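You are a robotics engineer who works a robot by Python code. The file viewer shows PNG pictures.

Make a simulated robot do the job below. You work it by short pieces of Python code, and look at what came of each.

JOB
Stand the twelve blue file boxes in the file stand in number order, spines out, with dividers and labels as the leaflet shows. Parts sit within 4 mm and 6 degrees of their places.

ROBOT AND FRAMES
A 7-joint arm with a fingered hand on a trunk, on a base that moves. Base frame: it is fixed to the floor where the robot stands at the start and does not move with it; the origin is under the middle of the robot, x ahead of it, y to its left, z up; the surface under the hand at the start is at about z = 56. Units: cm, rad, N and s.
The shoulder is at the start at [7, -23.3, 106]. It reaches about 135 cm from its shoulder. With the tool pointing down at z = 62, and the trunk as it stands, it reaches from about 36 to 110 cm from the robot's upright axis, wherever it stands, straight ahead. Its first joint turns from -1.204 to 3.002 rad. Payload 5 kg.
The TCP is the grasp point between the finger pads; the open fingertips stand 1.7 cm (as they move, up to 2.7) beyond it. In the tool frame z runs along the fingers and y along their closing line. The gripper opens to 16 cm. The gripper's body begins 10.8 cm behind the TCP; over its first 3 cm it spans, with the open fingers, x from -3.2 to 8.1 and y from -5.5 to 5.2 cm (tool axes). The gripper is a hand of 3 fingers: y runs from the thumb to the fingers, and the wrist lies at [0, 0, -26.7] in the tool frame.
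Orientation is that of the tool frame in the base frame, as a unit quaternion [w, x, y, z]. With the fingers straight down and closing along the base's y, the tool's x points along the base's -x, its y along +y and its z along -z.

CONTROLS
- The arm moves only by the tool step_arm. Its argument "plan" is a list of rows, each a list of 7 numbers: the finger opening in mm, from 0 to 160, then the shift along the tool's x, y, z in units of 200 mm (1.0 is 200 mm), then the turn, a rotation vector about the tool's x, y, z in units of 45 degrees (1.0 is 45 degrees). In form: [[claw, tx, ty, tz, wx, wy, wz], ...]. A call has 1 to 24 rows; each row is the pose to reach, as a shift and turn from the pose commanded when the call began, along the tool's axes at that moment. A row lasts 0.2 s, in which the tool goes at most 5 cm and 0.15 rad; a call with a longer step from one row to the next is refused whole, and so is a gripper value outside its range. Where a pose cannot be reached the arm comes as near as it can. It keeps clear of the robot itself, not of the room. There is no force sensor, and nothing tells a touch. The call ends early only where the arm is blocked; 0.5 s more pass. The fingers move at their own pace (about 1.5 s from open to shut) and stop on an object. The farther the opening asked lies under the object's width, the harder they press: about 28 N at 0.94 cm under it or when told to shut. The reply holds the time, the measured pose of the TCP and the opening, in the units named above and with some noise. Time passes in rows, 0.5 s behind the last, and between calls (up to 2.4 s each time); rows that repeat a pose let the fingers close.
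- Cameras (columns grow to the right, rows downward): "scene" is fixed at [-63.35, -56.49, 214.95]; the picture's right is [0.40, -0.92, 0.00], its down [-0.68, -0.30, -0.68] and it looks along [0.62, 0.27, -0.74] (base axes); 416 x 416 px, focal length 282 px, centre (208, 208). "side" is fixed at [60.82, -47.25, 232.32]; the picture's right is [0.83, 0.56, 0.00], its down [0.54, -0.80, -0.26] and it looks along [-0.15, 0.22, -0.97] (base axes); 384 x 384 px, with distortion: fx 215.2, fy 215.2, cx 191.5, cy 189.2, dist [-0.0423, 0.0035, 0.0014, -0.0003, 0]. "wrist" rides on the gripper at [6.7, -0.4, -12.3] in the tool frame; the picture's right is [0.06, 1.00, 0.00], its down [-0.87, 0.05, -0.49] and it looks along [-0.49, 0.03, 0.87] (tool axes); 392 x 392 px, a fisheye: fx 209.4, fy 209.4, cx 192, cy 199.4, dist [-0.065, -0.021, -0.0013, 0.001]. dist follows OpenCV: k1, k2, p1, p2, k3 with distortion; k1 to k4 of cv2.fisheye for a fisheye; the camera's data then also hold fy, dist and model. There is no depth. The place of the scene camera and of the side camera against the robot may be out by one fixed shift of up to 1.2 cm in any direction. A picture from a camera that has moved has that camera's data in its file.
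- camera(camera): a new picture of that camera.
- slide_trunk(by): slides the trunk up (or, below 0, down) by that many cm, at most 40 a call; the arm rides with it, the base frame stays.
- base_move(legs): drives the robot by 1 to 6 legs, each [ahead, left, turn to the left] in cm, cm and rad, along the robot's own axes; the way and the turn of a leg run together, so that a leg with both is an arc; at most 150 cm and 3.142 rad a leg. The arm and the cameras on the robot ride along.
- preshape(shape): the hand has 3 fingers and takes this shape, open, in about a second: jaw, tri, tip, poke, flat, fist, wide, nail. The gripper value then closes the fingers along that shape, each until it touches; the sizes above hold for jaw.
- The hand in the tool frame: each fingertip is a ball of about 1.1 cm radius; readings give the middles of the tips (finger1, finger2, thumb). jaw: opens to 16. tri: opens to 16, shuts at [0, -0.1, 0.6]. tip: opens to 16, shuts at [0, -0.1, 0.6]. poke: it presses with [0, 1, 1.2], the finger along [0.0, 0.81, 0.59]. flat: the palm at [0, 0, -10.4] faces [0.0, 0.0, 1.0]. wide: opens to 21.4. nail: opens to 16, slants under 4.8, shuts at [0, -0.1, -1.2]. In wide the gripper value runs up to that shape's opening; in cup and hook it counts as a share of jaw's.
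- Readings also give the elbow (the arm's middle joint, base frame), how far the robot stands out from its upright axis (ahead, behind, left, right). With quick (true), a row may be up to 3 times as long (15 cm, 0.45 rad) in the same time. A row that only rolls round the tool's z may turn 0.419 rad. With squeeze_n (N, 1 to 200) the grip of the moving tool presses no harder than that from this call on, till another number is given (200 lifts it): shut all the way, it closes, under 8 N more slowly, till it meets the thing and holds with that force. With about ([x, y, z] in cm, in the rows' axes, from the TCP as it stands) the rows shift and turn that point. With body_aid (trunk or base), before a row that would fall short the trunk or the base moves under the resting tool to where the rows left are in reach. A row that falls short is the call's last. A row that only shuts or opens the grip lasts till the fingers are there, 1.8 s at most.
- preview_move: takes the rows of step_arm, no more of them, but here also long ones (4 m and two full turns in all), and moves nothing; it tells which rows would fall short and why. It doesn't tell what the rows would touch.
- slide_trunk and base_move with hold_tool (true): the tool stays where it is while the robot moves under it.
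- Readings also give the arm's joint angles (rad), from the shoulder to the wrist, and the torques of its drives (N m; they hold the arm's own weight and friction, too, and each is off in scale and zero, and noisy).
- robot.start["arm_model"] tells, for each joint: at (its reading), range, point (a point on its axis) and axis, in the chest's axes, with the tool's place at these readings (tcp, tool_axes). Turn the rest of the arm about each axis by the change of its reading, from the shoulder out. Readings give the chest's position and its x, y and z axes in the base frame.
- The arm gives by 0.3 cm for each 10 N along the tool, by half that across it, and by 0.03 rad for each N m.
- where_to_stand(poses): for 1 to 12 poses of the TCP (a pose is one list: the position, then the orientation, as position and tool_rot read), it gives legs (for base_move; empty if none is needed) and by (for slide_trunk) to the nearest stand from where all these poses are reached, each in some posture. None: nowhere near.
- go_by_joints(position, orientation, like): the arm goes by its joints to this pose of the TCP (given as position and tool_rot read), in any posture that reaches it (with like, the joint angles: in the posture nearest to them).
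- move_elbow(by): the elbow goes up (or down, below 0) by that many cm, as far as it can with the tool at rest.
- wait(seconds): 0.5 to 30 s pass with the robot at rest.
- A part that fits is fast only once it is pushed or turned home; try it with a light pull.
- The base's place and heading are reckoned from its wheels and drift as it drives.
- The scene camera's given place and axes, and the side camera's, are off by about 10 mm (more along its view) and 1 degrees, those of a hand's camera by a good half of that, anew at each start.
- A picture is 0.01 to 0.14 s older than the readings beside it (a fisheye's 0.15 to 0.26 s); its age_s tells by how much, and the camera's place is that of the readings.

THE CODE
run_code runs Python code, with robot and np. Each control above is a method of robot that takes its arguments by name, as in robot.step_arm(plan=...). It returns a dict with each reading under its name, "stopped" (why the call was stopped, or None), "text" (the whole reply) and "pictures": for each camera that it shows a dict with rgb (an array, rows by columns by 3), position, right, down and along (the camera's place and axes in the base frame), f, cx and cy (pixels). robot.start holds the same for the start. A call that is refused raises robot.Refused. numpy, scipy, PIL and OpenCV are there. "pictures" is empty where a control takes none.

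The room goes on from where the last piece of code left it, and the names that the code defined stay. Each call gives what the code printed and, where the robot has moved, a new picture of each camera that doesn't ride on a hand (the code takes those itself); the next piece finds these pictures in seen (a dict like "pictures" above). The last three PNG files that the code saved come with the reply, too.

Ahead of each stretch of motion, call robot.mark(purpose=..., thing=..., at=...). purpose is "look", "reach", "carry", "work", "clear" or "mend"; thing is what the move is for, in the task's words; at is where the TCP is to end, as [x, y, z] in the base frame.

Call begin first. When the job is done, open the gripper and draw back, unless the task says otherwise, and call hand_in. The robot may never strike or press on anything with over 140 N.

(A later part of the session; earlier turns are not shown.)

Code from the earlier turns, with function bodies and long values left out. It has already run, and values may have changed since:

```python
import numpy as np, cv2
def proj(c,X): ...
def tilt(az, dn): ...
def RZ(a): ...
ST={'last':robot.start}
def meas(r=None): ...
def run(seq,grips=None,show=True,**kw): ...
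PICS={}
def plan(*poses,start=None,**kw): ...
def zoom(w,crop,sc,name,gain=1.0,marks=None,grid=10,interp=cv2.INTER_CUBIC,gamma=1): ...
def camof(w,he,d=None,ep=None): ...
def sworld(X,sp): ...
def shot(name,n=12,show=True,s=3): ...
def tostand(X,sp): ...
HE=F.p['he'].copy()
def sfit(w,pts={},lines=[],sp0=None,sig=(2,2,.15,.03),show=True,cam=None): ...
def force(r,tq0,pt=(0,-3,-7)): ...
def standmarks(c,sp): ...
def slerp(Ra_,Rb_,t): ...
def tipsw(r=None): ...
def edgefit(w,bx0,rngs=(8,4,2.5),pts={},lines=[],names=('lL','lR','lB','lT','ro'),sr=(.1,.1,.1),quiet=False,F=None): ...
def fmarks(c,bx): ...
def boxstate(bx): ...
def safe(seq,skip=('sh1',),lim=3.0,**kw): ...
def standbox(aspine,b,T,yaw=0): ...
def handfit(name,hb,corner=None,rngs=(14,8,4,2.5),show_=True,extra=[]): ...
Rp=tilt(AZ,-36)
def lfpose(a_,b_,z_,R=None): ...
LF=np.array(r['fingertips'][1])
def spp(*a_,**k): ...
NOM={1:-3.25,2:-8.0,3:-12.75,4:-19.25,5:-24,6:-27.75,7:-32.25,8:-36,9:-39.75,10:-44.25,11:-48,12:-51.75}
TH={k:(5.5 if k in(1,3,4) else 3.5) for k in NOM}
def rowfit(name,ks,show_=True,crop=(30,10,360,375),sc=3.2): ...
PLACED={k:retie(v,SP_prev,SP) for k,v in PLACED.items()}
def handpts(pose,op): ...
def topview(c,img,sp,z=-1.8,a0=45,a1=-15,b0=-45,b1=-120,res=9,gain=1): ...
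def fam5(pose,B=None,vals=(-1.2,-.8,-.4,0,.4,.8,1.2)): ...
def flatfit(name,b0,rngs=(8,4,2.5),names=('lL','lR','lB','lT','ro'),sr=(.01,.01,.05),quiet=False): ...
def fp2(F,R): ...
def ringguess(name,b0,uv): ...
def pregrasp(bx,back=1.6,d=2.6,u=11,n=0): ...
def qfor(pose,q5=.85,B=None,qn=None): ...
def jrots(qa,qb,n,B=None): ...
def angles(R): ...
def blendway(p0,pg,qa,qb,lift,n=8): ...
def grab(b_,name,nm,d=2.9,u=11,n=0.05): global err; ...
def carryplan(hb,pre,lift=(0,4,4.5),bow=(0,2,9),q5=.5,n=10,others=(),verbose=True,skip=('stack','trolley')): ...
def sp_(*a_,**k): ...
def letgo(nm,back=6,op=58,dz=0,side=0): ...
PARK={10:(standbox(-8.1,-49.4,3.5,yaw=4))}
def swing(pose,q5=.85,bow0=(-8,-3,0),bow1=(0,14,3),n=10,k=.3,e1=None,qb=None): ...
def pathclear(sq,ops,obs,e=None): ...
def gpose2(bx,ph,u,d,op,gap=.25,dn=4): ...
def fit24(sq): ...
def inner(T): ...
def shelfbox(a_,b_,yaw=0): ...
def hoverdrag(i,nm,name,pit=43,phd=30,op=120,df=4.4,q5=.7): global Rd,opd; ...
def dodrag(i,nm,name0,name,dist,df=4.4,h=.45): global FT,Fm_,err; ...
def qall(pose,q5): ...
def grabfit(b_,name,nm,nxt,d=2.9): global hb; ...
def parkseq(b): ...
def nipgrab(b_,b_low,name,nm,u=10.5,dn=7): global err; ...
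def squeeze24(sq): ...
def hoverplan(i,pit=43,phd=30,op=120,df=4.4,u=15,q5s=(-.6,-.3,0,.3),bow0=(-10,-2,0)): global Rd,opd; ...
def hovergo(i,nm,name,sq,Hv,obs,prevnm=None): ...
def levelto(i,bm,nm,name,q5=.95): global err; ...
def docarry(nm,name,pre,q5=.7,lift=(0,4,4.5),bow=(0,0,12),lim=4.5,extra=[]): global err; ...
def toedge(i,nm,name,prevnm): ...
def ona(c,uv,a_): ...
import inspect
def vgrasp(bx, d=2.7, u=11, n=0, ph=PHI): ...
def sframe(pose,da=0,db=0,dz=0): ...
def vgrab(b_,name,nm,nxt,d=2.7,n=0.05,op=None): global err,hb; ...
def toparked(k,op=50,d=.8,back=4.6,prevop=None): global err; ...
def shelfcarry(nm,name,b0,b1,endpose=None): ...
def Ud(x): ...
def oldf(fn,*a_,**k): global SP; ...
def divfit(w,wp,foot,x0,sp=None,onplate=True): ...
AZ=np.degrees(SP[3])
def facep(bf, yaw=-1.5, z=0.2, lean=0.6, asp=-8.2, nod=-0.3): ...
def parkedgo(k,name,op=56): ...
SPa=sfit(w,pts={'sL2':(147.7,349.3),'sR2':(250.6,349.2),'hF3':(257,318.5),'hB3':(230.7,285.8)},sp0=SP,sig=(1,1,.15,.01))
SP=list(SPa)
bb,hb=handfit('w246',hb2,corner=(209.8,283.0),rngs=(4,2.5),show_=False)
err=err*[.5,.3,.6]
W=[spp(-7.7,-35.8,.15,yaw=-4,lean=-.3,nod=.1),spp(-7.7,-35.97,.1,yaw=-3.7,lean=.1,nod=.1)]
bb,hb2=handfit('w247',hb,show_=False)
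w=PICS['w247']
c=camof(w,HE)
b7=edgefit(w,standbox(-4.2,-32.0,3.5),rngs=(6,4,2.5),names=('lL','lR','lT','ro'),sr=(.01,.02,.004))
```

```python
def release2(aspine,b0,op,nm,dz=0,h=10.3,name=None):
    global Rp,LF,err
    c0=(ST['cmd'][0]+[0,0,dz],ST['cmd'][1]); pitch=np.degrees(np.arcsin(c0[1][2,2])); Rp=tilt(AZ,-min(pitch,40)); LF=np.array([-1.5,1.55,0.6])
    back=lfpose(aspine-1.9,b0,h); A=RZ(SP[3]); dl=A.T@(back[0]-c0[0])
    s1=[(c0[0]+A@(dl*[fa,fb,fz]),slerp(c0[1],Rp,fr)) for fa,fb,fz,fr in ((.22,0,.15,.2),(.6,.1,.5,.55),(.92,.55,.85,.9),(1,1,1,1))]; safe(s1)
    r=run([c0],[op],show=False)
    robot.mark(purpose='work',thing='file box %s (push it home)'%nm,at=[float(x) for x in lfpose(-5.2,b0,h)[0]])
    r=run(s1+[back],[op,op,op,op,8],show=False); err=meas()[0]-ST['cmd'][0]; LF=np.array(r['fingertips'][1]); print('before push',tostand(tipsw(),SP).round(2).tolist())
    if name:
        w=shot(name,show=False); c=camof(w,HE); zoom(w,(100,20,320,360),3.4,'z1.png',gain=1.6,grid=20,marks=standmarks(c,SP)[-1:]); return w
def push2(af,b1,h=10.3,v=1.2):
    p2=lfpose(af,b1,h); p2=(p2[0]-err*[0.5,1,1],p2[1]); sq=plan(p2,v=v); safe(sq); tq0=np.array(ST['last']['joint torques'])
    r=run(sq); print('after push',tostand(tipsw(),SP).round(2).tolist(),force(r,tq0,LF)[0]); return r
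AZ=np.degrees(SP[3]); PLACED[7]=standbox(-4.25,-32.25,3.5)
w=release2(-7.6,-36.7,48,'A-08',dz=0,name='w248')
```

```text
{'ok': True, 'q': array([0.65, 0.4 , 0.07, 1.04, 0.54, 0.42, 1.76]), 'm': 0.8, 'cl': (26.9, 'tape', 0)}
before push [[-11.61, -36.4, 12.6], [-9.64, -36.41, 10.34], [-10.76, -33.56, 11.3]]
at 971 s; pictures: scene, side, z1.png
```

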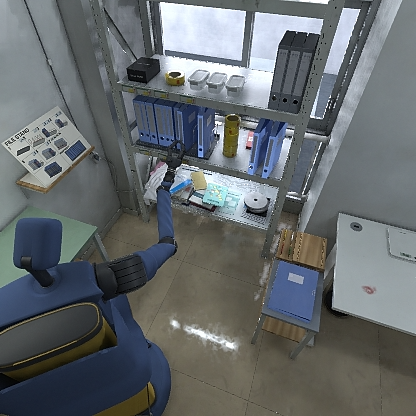

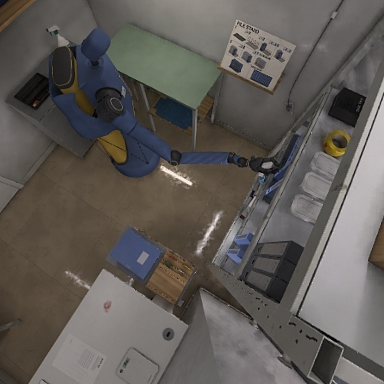

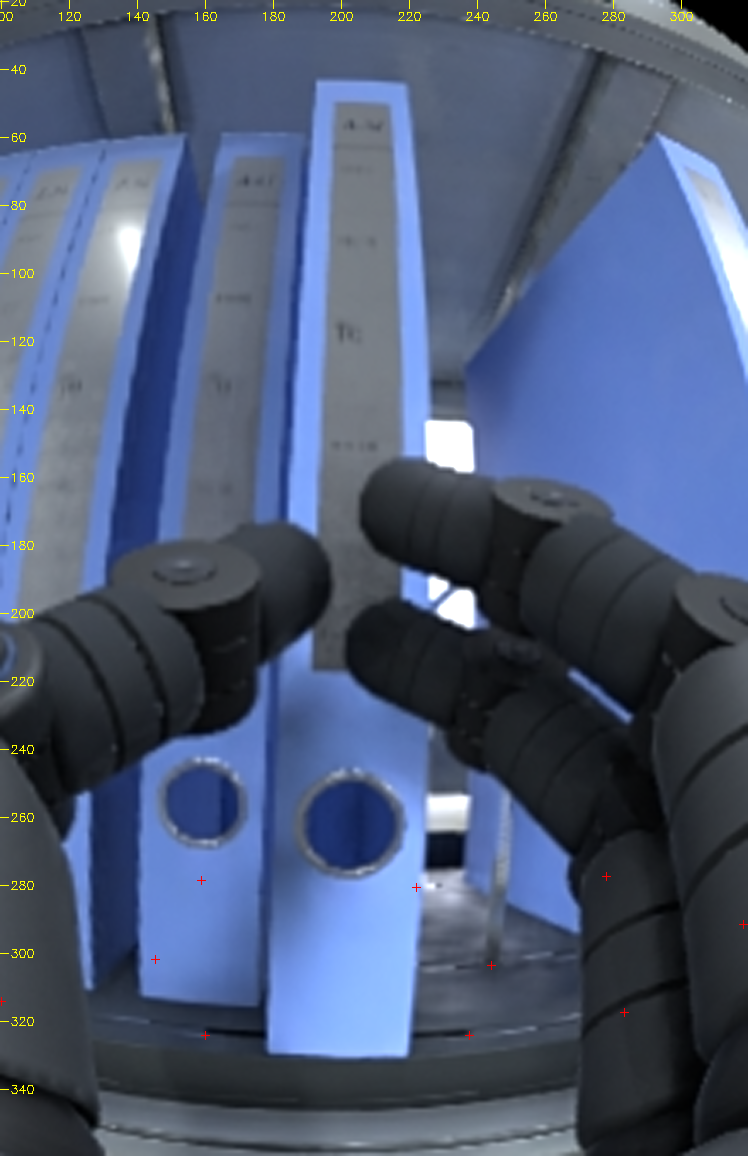

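```python
b8=edgefit(w,standbox(-7.6,-35.9,3.5,-4),rngs=(6,4,2.5),names=('lL','lR','lT','ro'),sr=(.005,.02,.004)); boxstate(b8)
r=push2(-7.1,-36.7,v=1.0); w=shot('w249',show=False); c=camof(w,HE); zoom(w,(150,130,300,350),5,'z1.png',gain=1.6,grid=20,marks=standmarks(c,SP)[-1:]+[(proj(c,Ud(np.array([0,-42,-1.55,.05,0,0]))),(255,0,255))])
```

```text
d(u,v,n) [ 0.24  0.06 -0.07] rot(u,v,n) [ 0.01  0.1  -0.66] sd deg [0.29 0.06 0.3 ] {'lL': (18, -0.2), 'lR': (17, -0.3), 'lT': (8, 0.0), 'ro': (24, 0.3)}
centre [  4.39 -36.66  16.1 ] fore-bottom [ 16.17 -37.51  -0.03] spine-bottom [ -7.77 -35.84   0.24] yaw -4.0 lean -0.1 nod 0.7
{'ok': True, 'q': array([0.7 , 0.42, 0.02, 0.94, 0.57, 0.44, 1.81]), 'm': 0.82, 'cl': (28.7, 'tape', 2)}
t 972.4 stop None pos [80.42, 27.09, 102.85] open 0.87 q [0.693, 0.414, 0.03, 0.986, 0.56, 0.428, 1.791] elbow [13.84, 3.22, 80.94] base [-48.7, 4.1, 0.815] chest [-48.04, 3.88, 118.15]
  err [-0.02  0.02 -0.02] [-0.   -0.    0.05]
after push [[-8.99, -36.76, 12.56], [-7.03, -36.77, 10.3], [-8.11, -33.77, 11.36]] [2.5 1.3 0.9]
at 972 s; pictures: scene, side, z1.png
```

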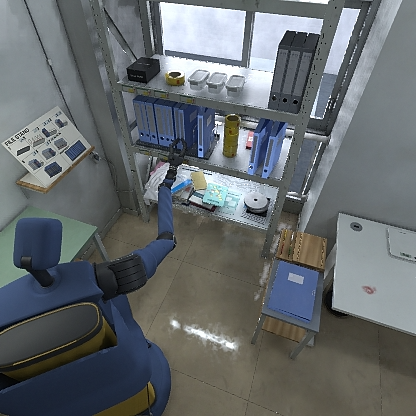

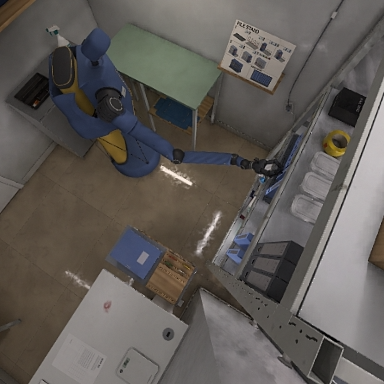

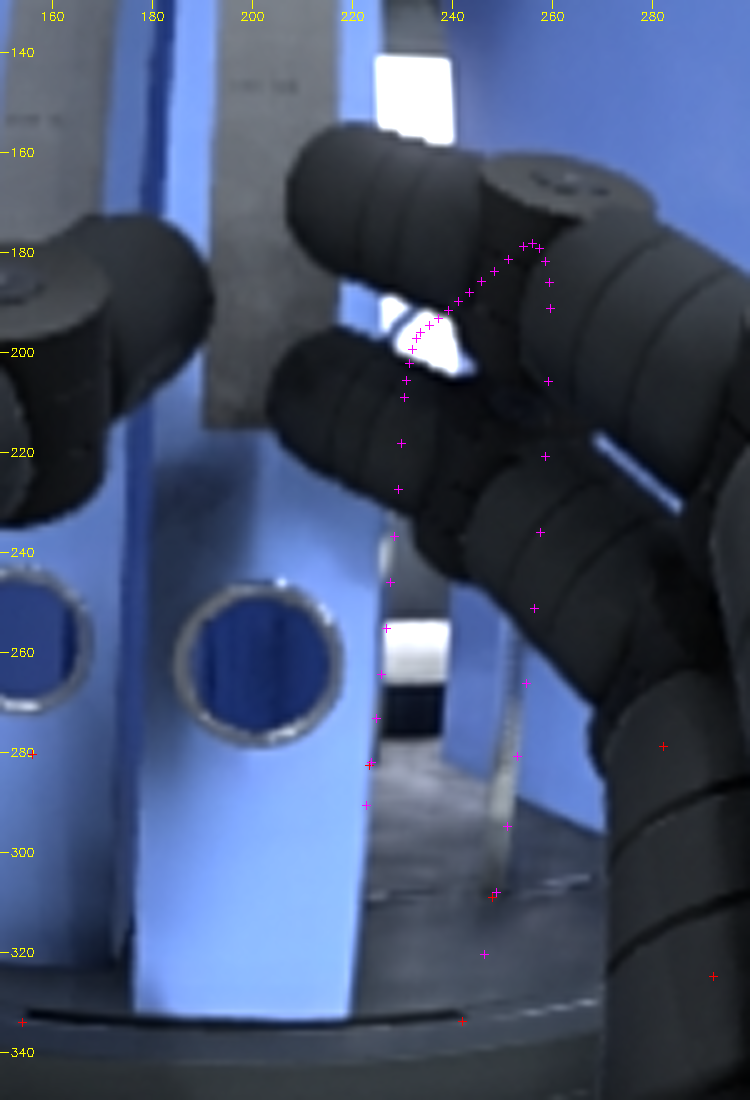

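```python
r=push2(-5.25,-36.7,v=1.0); rowfit('w250',[6,7,8])
```

```text
{'ok': True, 'q': array([0.75, 0.42, 0.03, 0.86, 0.55, 0.49, 1.82]), 'm': 0.82, 'cl': (27.7, 'tape', 1)}
t 973.2 stop None pos [81.98, 27.14, 103.04] open 0.89 q [0.735, 0.414, 0.033, 0.911, 0.548, 0.466, 1.798] elbow [14.94, 4.53, 82.76] base [-48.7, 4.09, 0.815] chest [-48.24, 3.96, 118.11]
  err [-0.3  -0.11  0.17] [-0.09 -0.26  0.09]
after push [[-7.44, -36.86, 12.75], [-5.54, -36.74, 10.42], [-6.56, -33.87, 11.54]] [ 7.4  2.3 -0.3]
6 spine bottom a -7.38 b -28.43 (off -0.68) z 0.12 | top off -0.78
7 spine bottom a -4.24 b -32.20 (off +0.05) z 0.37 | top off +0.25
8 spine bottom a -4.21 b -36.03 (off -0.03) z 0.37 | top off +0.01
at 973 s; pictures: scene, side, z1.png
```

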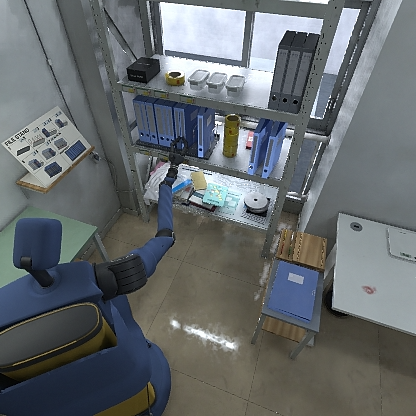

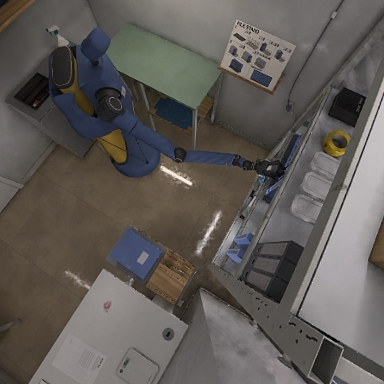

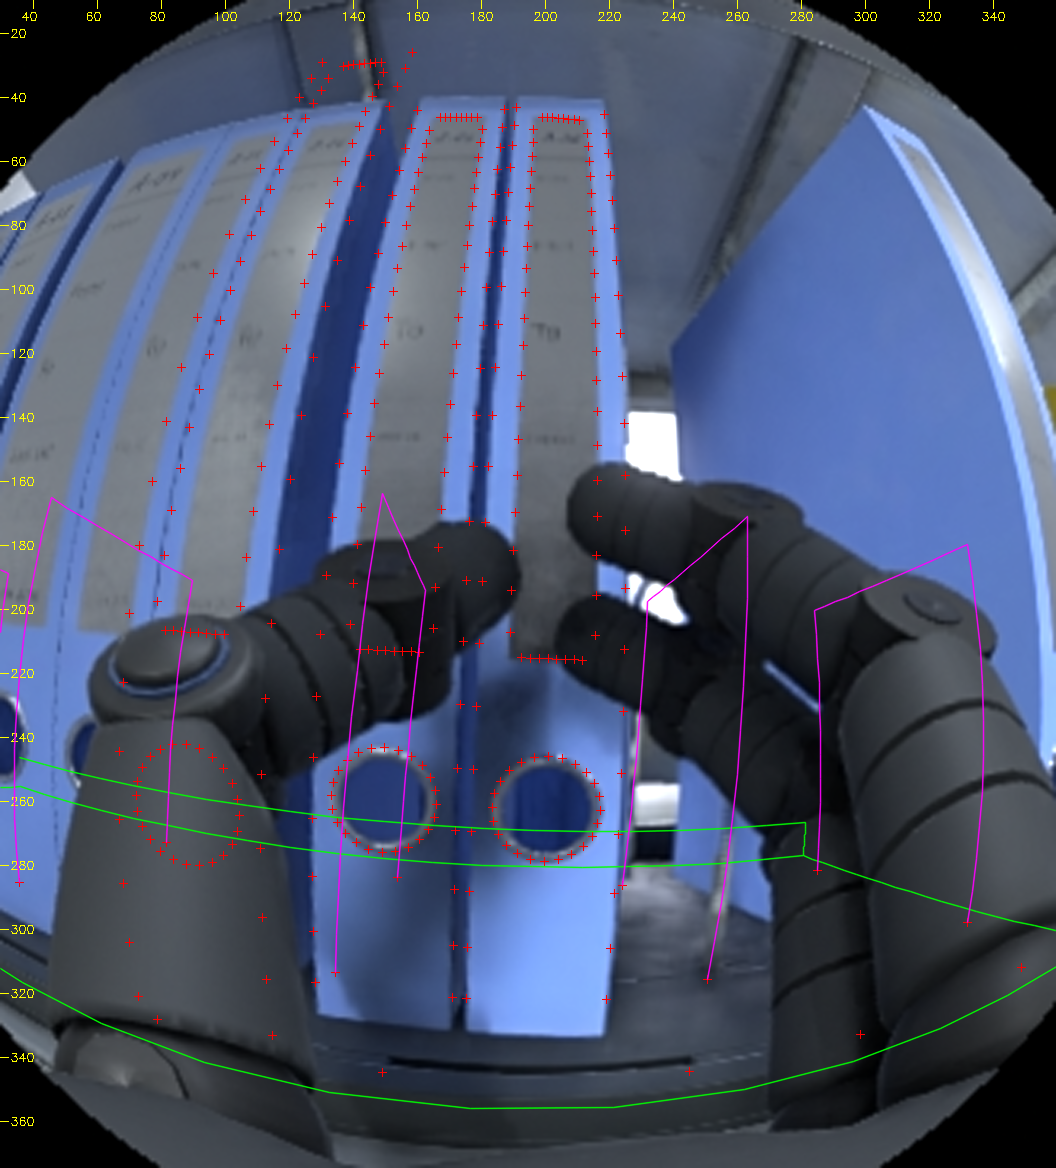

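```python
PLACED[6]=standbox(-4.3,-27.0,3.5); PLACED[5]=standbox(-4.3,-23.5,3.5); PLACED[4]=standbox(-4.25,-19.0,5.5)
for k,b_ in ((1,-3.08),(2,-7.55),(3,-12.6)): PLACED[k]=standbox(-4.25,b_,TH[k])
Rl=tilt(AZ,-18); c0=ST['cmd']; tgt=lfpose(-7.6,-27.0,3.3,Rl)
W=[sframe(c0,-2.2,.3,-.2),(sframe(c0,-3.2,4,-3)[0],slerp(c0[1],Rl,.5)),tgt]; sq=plan(*W,v=3); o=safe(sq); pathclear(sq,8,list(PLACED.values())+[PARK[10]],np.zeros(3))
X,r_=handpts(lfpose(-5.3,-27.0,3.3,Rl),8); S_=tostand(X,SP); print('lowest over plate/shelf',(S_[:,2]-r_)[S_[:,0]+r_>-7.8].min(),(S_[:,2]-r_)[S_[:,0]+r_>-11.6].min(),o['q'])
robot.mark(purpose='mend',thing='file boxes A-06 and A-05 (ease them back to their places)',at=[float(x) for x in tgt[0]])
r=run(sq,8); w=shot('w251',show=False); c=camof(w,HE)
zoom(w,(0,0,392,392),3,'z1.png',gain=1.4,grid=20,marks=standmarks(c,SP)[-1:]+sum([fmarks(c,PLACED[k]) for k in (5,6)],[]))
```

```text
{'ok': True, 'q': array([0.7 , 0.31, 0.02, 1.07, 0.54, 0.01, 1.66]), 'm': 0.72, 'cl': (23.3, 'green', 6)}
hand clear [1.3, 3.0, 3.4, 3.3, 2.9, 2.5, 2.3]
lowest over plate/shelf 1.2027663646330249 -0.22806834720196978 [0.7  0.31 0.02 1.07 0.54 0.01 1.66]
t 975.1 stop None pos [79.13, 36.68, 96.15] open 0.87 q [0.691, 0.318, -0.014, 1.094, 0.565, -0.01, 1.665] elbow [11.22, 7.51, 79.28] base [-48.7, 4.1, 0.815] chest [-48.15, 4.06, 118.18]
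  err [-0.13 -0.11 -0.2 ] [ 0.04 -0.16 -0.14]
at 975 s; pictures: scene, side, z1.png
```

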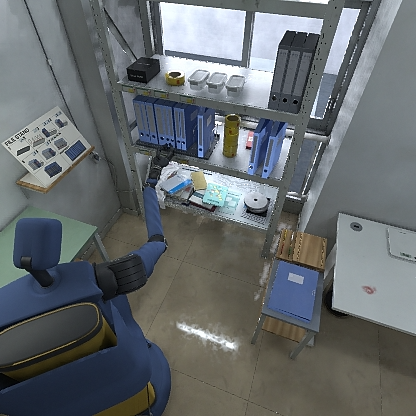

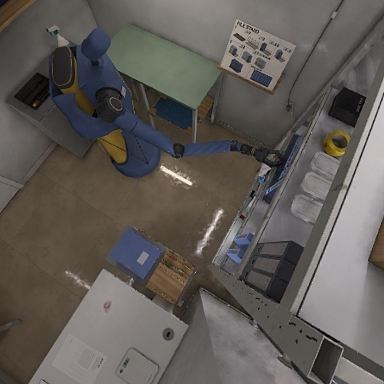

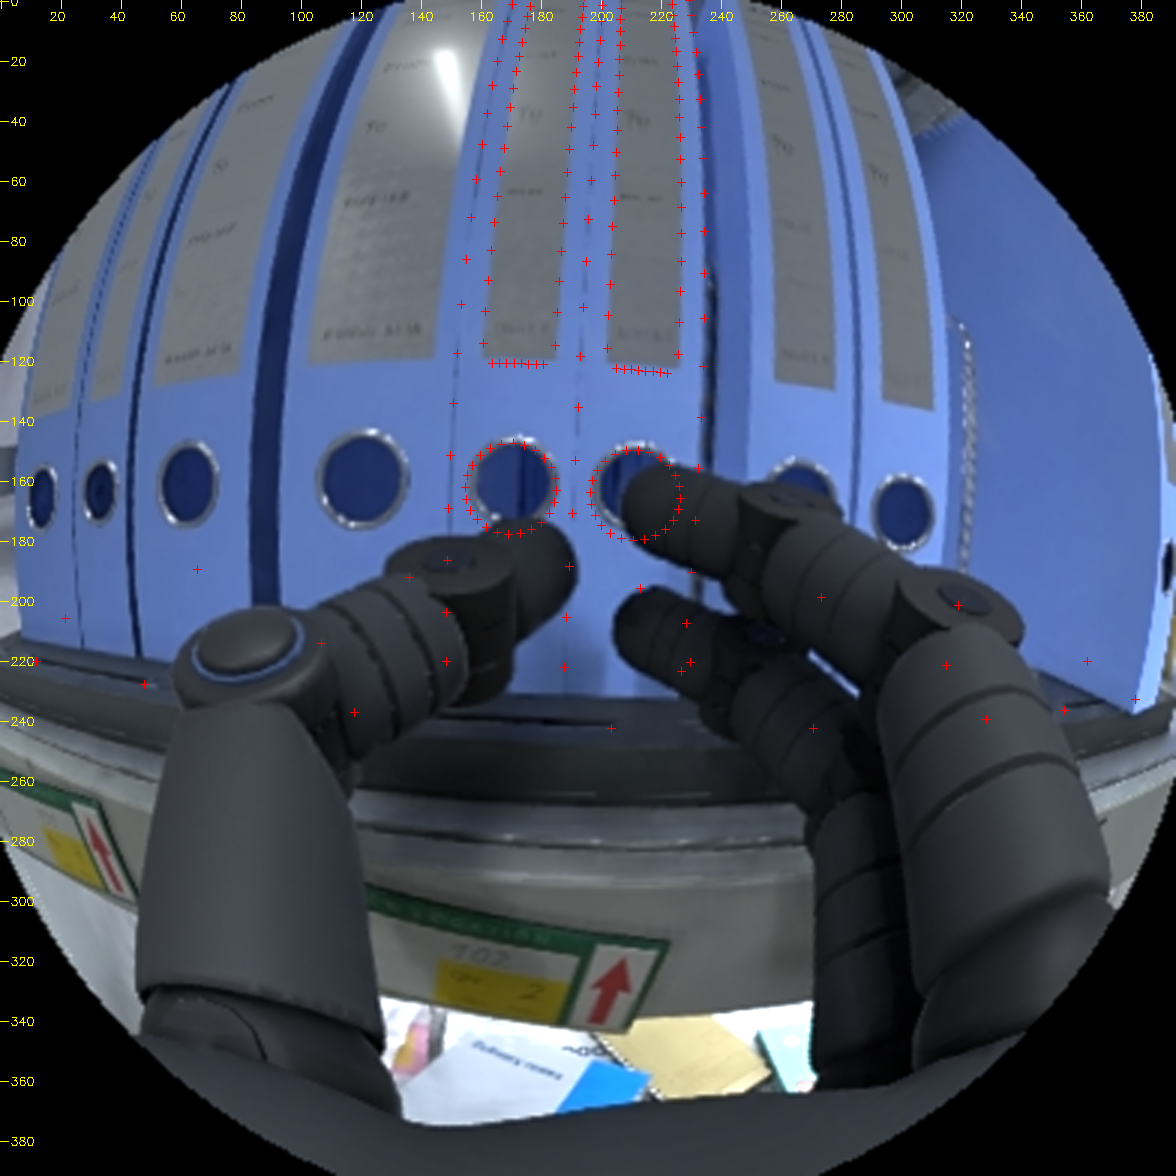

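```python
zoom(w,(0,200,230,260),5.2,'z1.png',gain=2.6,grid=10,marks=standmarks(c,SP))
zoom(w,(290,200,392,260),8,'z2.png',gain=2.6,grid=10,marks=standmarks(c,SP))
```

```text
at 975 s; pictures: z1.png, z2.png
```

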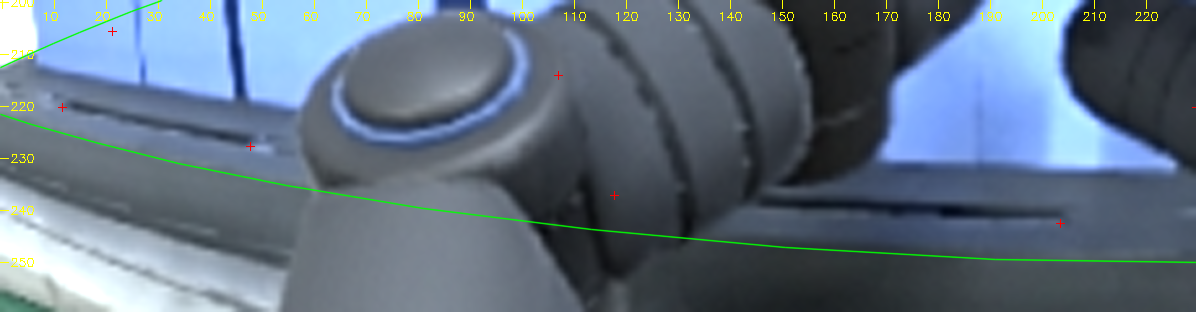

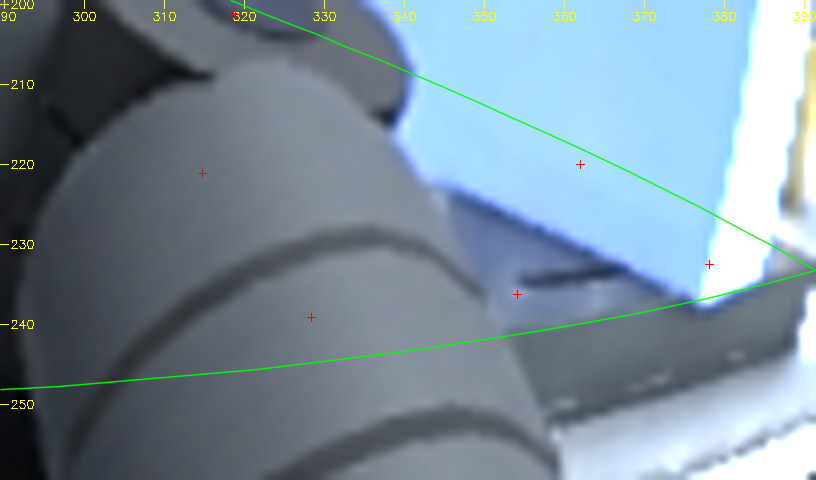

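```python
SPa=sfit(w,pts={'sL0':(11.5,218.8),'sR0':(47.8,226.3),'sR1':(204,240.6),'sL3':(354.5,234.5)},sp0=SP,sig=(1,1,.3,.02)); SP=list(SPa); AZ=np.degrees(SP[3])
def lowrow(w,ks,names=('lL','lR','lB','ro')):
    c=camof(w,HE); mk_=[]
    for k in ks:
        s0=tostand(PLACED[k][0]+PLACED[k][1]@[-16,12,0],SP)[0]; b_=edgefit(w,standbox(-4.25,s0[1],TH[k]),rngs=(5,3,2),names=names,sr=(.004,.01,.002),quiet=True); s_=tostand(b_[0]+b_[1]@[-10.4,12,0],SP)[0]
        print(k,'ring at a %.2f b %.2f (off %+.2f) z %.2f'%(s_[0],s_[1],s_[1]-NOM[k],s_[2])); mk_+=fmarks(c,b_)
    return mk_
mk_=lowrow(w,[1,2,3,4,5,6,7,8]); zoom(w,(0,0,392,260),3,'z1.png',gain=1.4,grid=20,marks=mk_); print(NOM)
for nm_,uv in (('4|5',(150,200)),('5|6',(188.5,215)),('1|2',(26.5,200)),('2|3',(44.5,200)),('3r',(84,190)),('4l',(93,190)),('6r',(232,140)),('7|8',(284,150))): print(nm_,ona(c,uv,-4.25) if 0 else '',end='')
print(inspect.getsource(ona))
```

```text
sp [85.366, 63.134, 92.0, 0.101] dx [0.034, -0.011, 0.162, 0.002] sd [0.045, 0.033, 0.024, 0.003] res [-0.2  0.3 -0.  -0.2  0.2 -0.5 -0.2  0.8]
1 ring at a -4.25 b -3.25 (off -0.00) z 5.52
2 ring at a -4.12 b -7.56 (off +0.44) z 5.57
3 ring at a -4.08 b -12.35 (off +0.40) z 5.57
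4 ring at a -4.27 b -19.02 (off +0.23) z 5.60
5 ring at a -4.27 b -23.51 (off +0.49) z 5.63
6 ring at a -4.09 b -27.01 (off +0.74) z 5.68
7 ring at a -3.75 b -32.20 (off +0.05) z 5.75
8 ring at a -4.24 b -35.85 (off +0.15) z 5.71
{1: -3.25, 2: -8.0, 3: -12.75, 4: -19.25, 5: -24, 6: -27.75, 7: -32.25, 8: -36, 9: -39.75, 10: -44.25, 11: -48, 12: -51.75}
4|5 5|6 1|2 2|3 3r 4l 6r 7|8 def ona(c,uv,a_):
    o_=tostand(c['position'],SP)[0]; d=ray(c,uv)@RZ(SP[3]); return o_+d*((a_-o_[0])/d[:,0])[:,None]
at 975 s; pictures: z1.png
```

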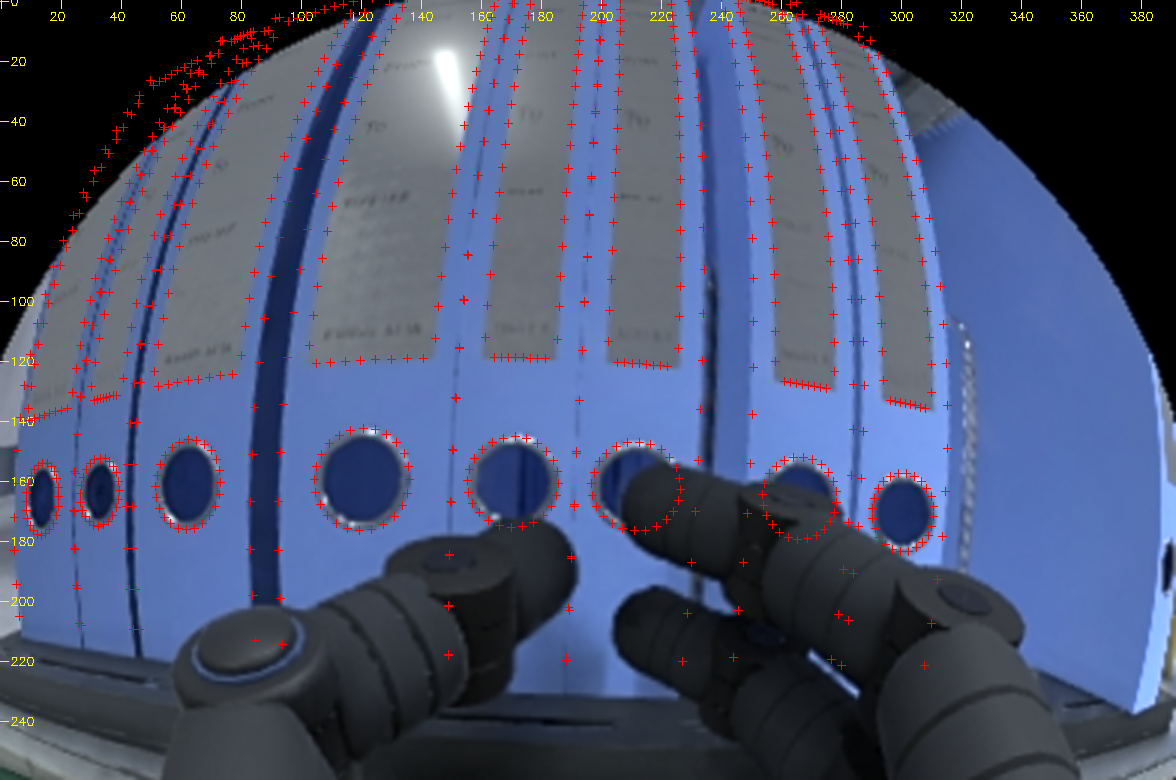

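```python
Rp=Rl; LF=np.array(ST['last']['fingertips'][1]); err=meas()[0]-ST['cmd'][0]; err*=.6
def lf(a_,b_,z_=3.3): p_=lfpose(a_,b_,z_); return (p_[0]-err,p_[1])
tq0=np.array(ST['last']['joint torques'])
r=run([lf(-6.3,-27.0),lf(-5.5,-27.0),lf(-5.2,-27.0)],8); print(tostand(tipsw(),SP).round(2).tolist(),force(r,tq0,LF)[0])
```

```text
t 976.0 stop None pos [81.53, 37.13, 96.54] open 0.93 q [0.745, 0.318, -0.009, 1.005, 0.548, 0.026, 1.676] elbow [12.12, 8.96, 81.56] base [-48.7, 4.09, 0.815] chest [-48.15, 3.88, 118.11]
  err [-0.26 -0.11 -0.06] [ 0.06 -0.   -0.3 ]
[[-6.32, -26.84, 6.16], [-5.37, -26.85, 3.23], [-5.94, -23.85, 4.72]] [10.7  5.4  0.7]
at 976 s; pictures: scene, side
```

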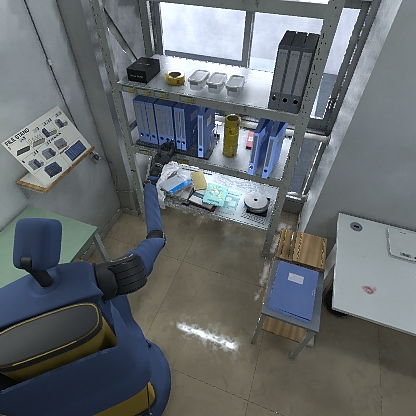

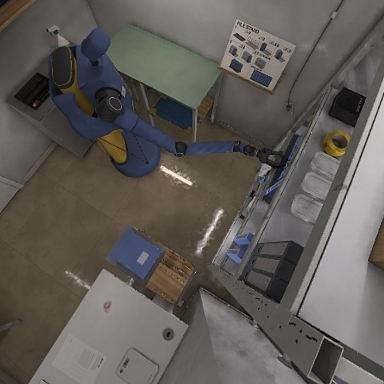

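```python
r=run([lf(-5.2,-27.4),lf(-5.2,-27.8)],8); print(tostand(tipsw(),SP).round(2).tolist(),force(r,tq0,LF)[0])
w=shot('w252',show=False); mk_=lowrow(w,[4,5,6,7]); zoom(w,(90,0,310,250),4,'z1.png',gain=1.4,grid=20,marks=mk_)
```

```text
t 976.9 stop None pos [81.71, 36.61, 96.37] open 0.86 q [0.737, 0.325, -0.002, 1.014, 0.539, 0.023, 1.679] elbow [12.64, 8.43, 81.39] base [-48.69, 4.1, 0.817] chest [-48.12, 3.92, 118.11]
  err [-0.16  0.16 -0.23] [ 0.05  0.16 -0.3 ]
[[-6.19, -27.38, 5.99], [-5.34, -27.02, 3.04], [-5.81, -24.39, 4.55]] [ 7.1  0.4 -0.9]
4 ring at a -4.18 b -18.94 (off +0.31) z 5.59
5 ring at a -4.19 b -23.46 (off +0.54) z 5.63
6 ring at a -4.08 b -27.00 (off +0.75) z 5.66
7 ring at a -3.96 b -32.14 (off +0.11) z 5.69
at 977 s; pictures: scene, side, z1.png
```

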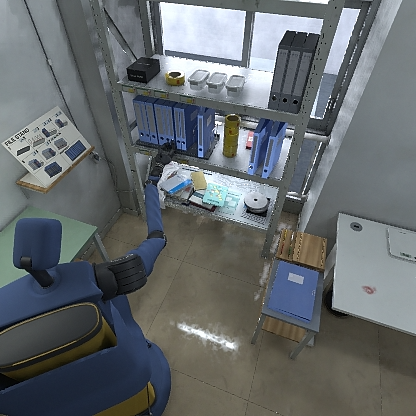

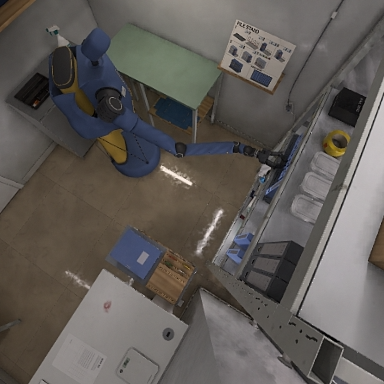

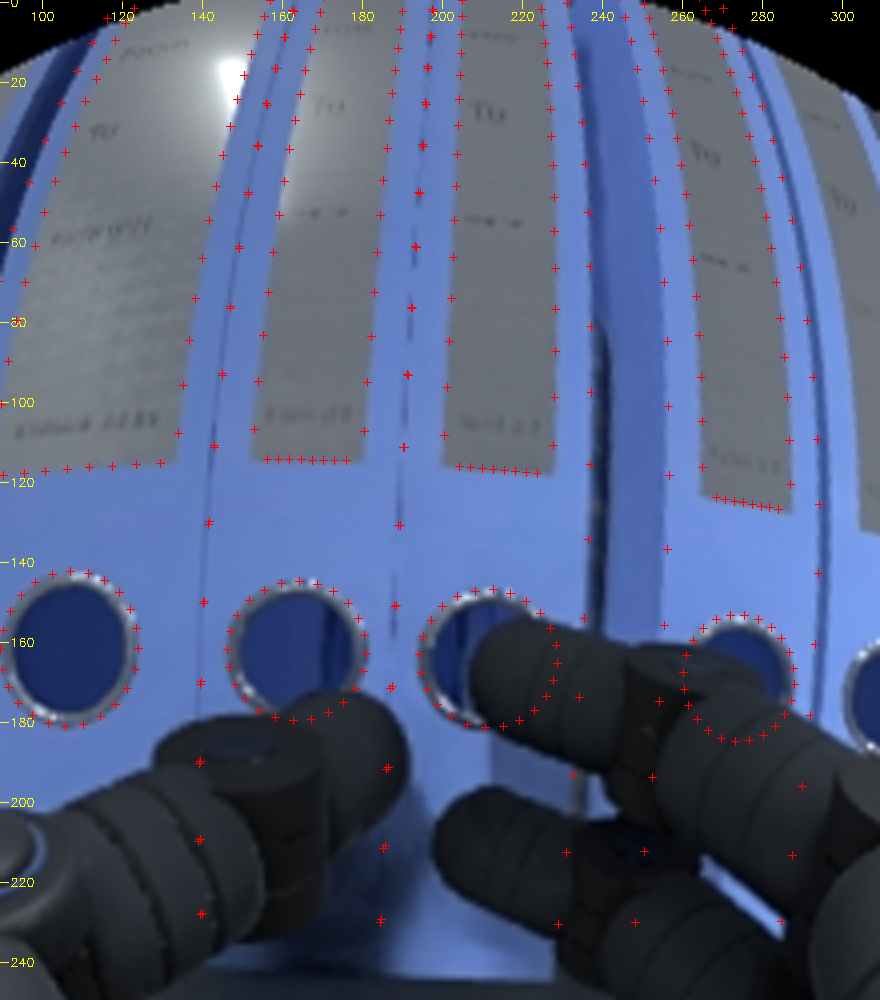

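```python
r=run([lf(-5.2,-28.15),lf(-5.2,-28.5)],8); print(tostand(tipsw(),SP).round(2).tolist(),force(r,tq0,LF)[0])
w=shot('w253',show=False); mk_=lowrow(w,[4,5,6,7]); zoom(w,(90,0,310,250),4,'z1.png',gain=1.4,grid=20,marks=mk_)
```

```text
t 977.8 stop None pos [81.54, 36.09, 96.41] open 0.88 q [0.728, 0.328, 0.003, 1.028, 0.534, 0.014, 1.681] elbow [12.3, 8.38, 80.97] base [-48.7, 4.1, 0.817] chest [-48.17, 3.92, 118.11]
  err [-0.4   0.34 -0.19] [0.16 0.16 0.04]
[[-6.41, -27.88, 6.03], [-5.64, -27.69, 3.09], [-6.04, -24.88, 4.59]] [12.9 -0.4  0.5]
4 ring at a -4.28 b -18.87 (off +0.38) z 5.64
5 ring at a -4.35 b -23.40 (off +0.60) z 5.66
6 ring at a -3.99 b -27.16 (off +0.59) z 5.75
7 ring at a -4.03 b -32.06 (off +0.19) z 5.75
at 978 s; pictures: scene, side, z1.png
```

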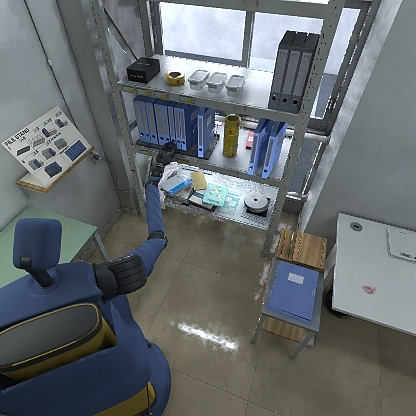

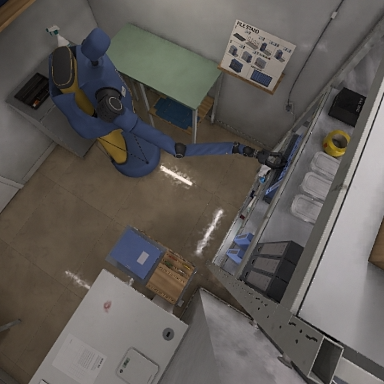

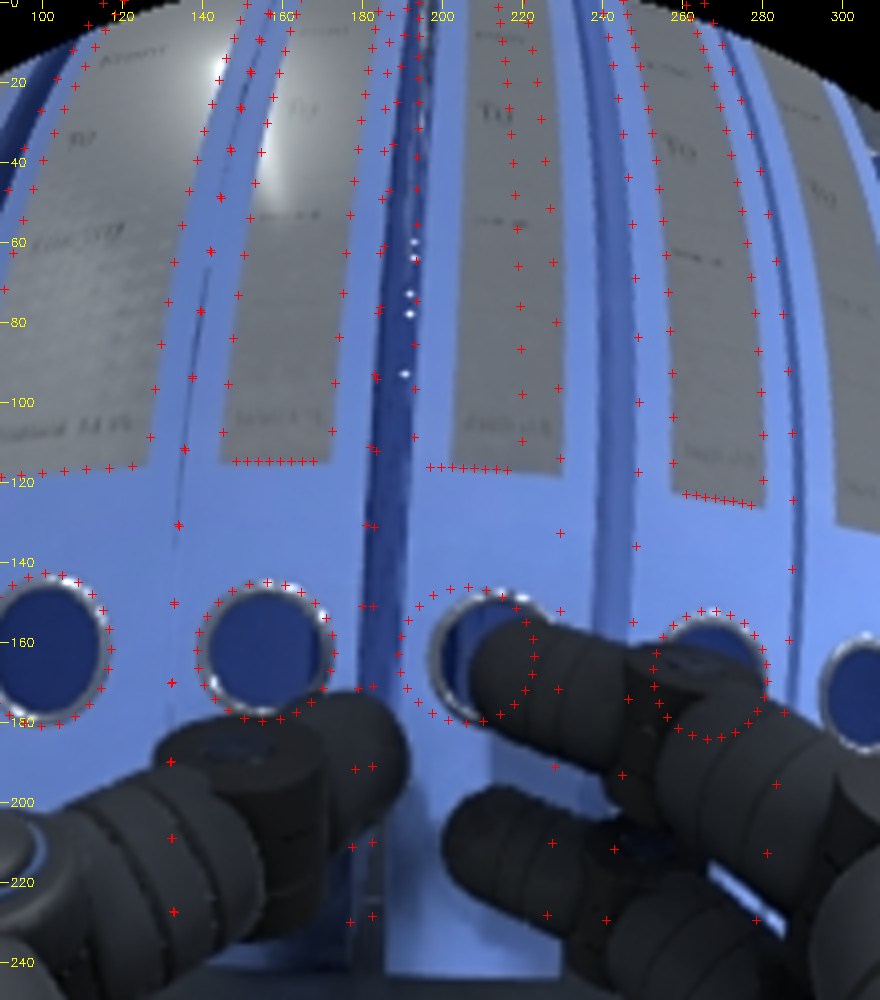

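```python
PLACED[6]=standbox(-4.25,-27.72,3.5)
r=run([lf(-6.2,-28.2),lf(-6.8,-26.2),lf(-6.5,-23.9),lf(-5.7,-23.55),lf(-5.25,-23.55),lf(-5.25,-23.95),lf(-5.25,-24.35),lf(-5.25,-24.7)],8); print(tostand(tipsw(),SP).round(2).tolist(),force(r,tq0,LF)[0])
w=shot('w254',show=False); PLACED[5]=standbox(-4.25,-23.8,3.5); mk_=lowrow(w,[2,3,4,5,6,7]); zoom(w,(20,0,310,250),4,'z1.png',gain=1.4,grid=20,marks=mk_)
```

```text
t 980.0 stop None pos [81.22, 39.69, 96.63] open 0.86 q [0.773, 0.297, -0.023, 0.97, 0.562, 0.038, 1.669] elbow [12.37, 10.98, 82.19] base [-48.7, 4.1, 0.817] chest [-48.11, 4.03, 117.98]
  err [-0.29  0.16  0.03] [ 0.09  0.09 -0.05]
[[-6.37, -24.26, 6.25], [-5.6, -24.08, 3.32], [-5.99, -21.27, 4.81]] [8.3 3.6 1.5]
2 ring at a -4.07 b -7.49 (off +0.51) z 5.68
3 ring at a -4.05 b -12.32 (off +0.43) z 5.69
4 ring at a -4.34 b -19.02 (off +0.23) z 5.68
5 ring at a -4.10 b -23.94 (off +0.06) z 5.76
6 ring at a -4.12 b -28.05 (off -0.30) z 5.77
7 ring at a -3.94 b -32.34 (off -0.09) z 5.82
at 980 s; pictures: scene, side, z1.png
```

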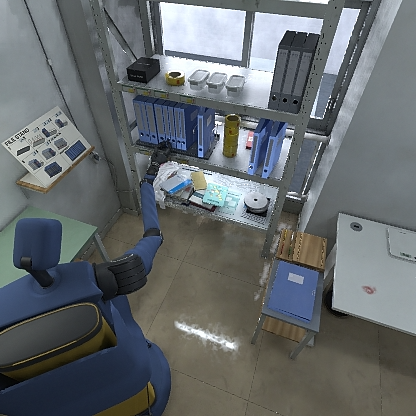

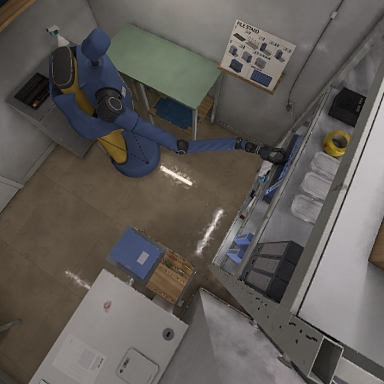

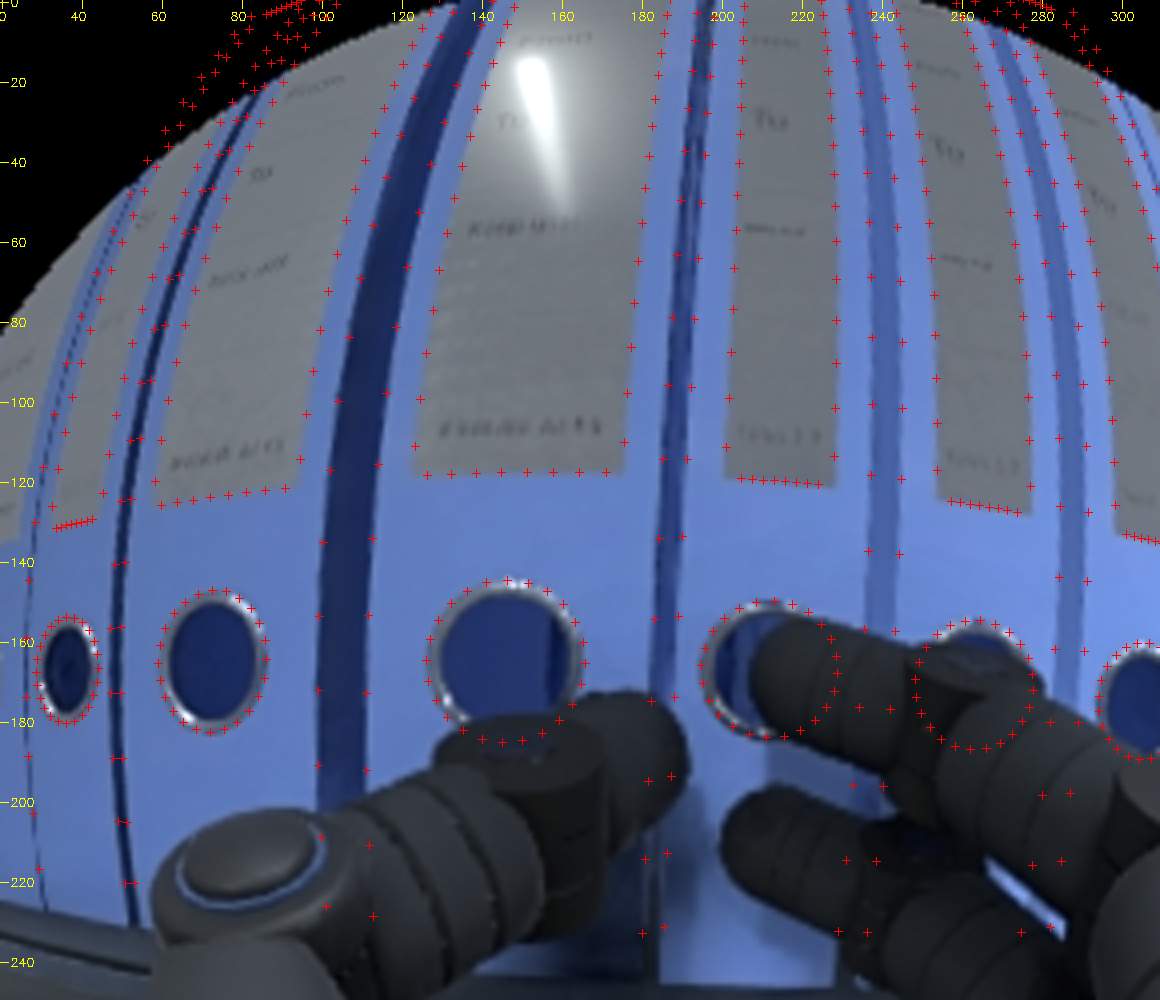

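```python
PLACED[6]=standbox(-4.25,-28.0,3.5); PLACED[5]=standbox(-4.25,-23.95,3.5)
sq=[lf(-5.6,-24.2),lf(-6.7,-23.4),lf(-7.2,-20),lf(-7.2,-16),lf(-6.6,-12.9),lf(-5.7,-12.4),lf(-5.25,-12.4),lf(-5.25,-12.8),lf(-5.25,-13.15),lf(-5.25,-13.5)]; safe(sq)
robot.mark(purpose='work',thing='file boxes A-03 and A-02 (even out their spacing)',at=[float(x) for x in sq[-1][0]])
r=run(sq,8); print(tostand(tipsw(),SP).round(2).tolist(),force(r,tq0,LF)[0])
w=shot('w255',show=False); PLACED[3]=standbox(-4.25,-12.6,5.5); mk_=lowrow(w,[1,2,3,4,5]); zoom(w,(20,0,340,250),3.6,'z1.png',gain=1.4,grid=20,marks=mk_+standmarks(camof(w,HE),SP)[-1:])
```

```text
{'ok': True, 'q': array([ 0.96,  0.2 , -0.09,  0.64,  0.64,  0.18,  1.71]), 'm': 0.56, 'cl': (11.5, 'postL', 6)}
t 982.5 stop None pos [80.12, 50.82, 96.67] open 0.89 q [0.941, 0.178, -0.044, 0.7, 0.621, 0.178, 1.649] elbow [12.18, 20.18, 88.66] base [-48.7, 4.1, 0.817] chest [-48.14, 4.16, 118.06]
  err [-0.26  0.15  0.07] [ 0.09  0.09 -0.05]
[[-6.34, -13.08, 6.29], [-5.57, -12.9, 3.36], [-5.97, -10.09, 4.85]] [ 9.1 10.6  4.5]
1 ring at a -4.18 b -2.99 (off +0.26) z 5.62
2 ring at a -4.10 b -7.49 (off +0.51) z 5.65
3 ring at a -4.32 b -12.75 (off +0.00) z 5.63
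4 ring at a -4.46 b -18.88 (off +0.37) z 5.63
5 ring at a -4.23 b -24.23 (off -0.23) z 5.71
at 982 s; pictures: scene, side, z1.png
```

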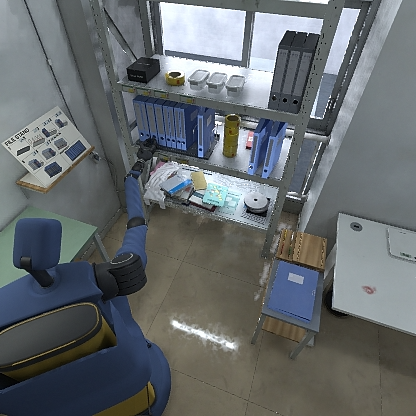

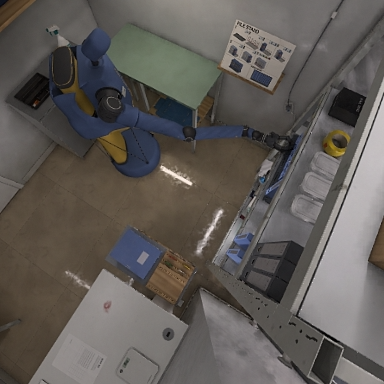

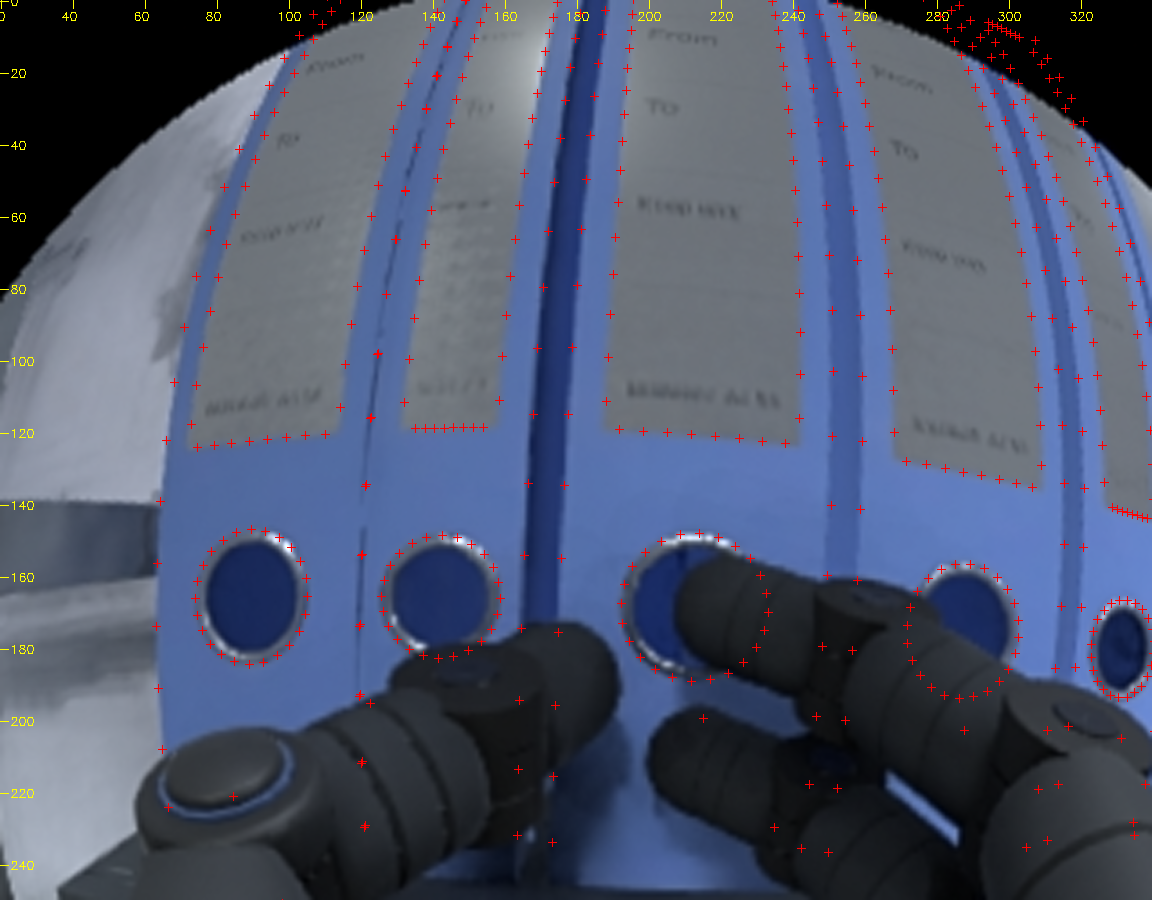

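```python
sq=[lf(-5.3,-12.9),lf(-6.3,-12.3),lf(-6.8,-10),lf(-6.4,-7.8),lf(-5.7,-7.5),lf(-5.25,-7.5),lf(-5.25,-7.9),lf(-5.25,-8.25),lf(-5.25,-8.5)]; safe(sq)
r=run(sq,8); print(tostand(tipsw(),SP).round(2).tolist())
w=shot('w256',show=False); PLACED[3]=standbox(-4.25,-12.8,5.5); PLACED[2]=standbox(-4.25,-7.75,3.5); mk_=lowrow(w,[1,2,3,4]); zoom(w,(60,0,380,250),3.6,'z1.png',gain=1.4,grid=20,marks=mk_+standmarks(camof(w,HE),SP)[-1:])
```

```text
{'ok': True, 'q': array([1.08, 0.12, 0.04, 0.42, 0.61, 0.35, 1.63]), 'm': 0.31, 'cl': (7.7, 'postL', 5)}
t 984.8 stop None pos [79.73, 55.76, 96.59] open 0.89 q [1.065, 0.12, -0.03, 0.468, 0.653, 0.298, 1.669] elbow [12.65, 25.06, 94.43] base [-48.7, 4.1, 0.817] chest [-48.17, 4.2, 118.1]
  err [-0.15  0.11 -0.01] [0.16 0.1  0.04]
[[-6.23, -8.13, 6.21], [-5.47, -7.85, 3.31], [-5.87, -5.13, 4.77]]
1 ring at a -4.44 b -3.10 (off +0.15) z 5.60
2 ring at a -4.18 b -8.00 (off -0.00) z 5.67
3 ring at a -4.55 b -12.67 (off +0.08) z 5.62
4 ring at a -4.40 b -19.04 (off +0.21) z 5.67
at 985 s; pictures: scene, side, z1.png
```

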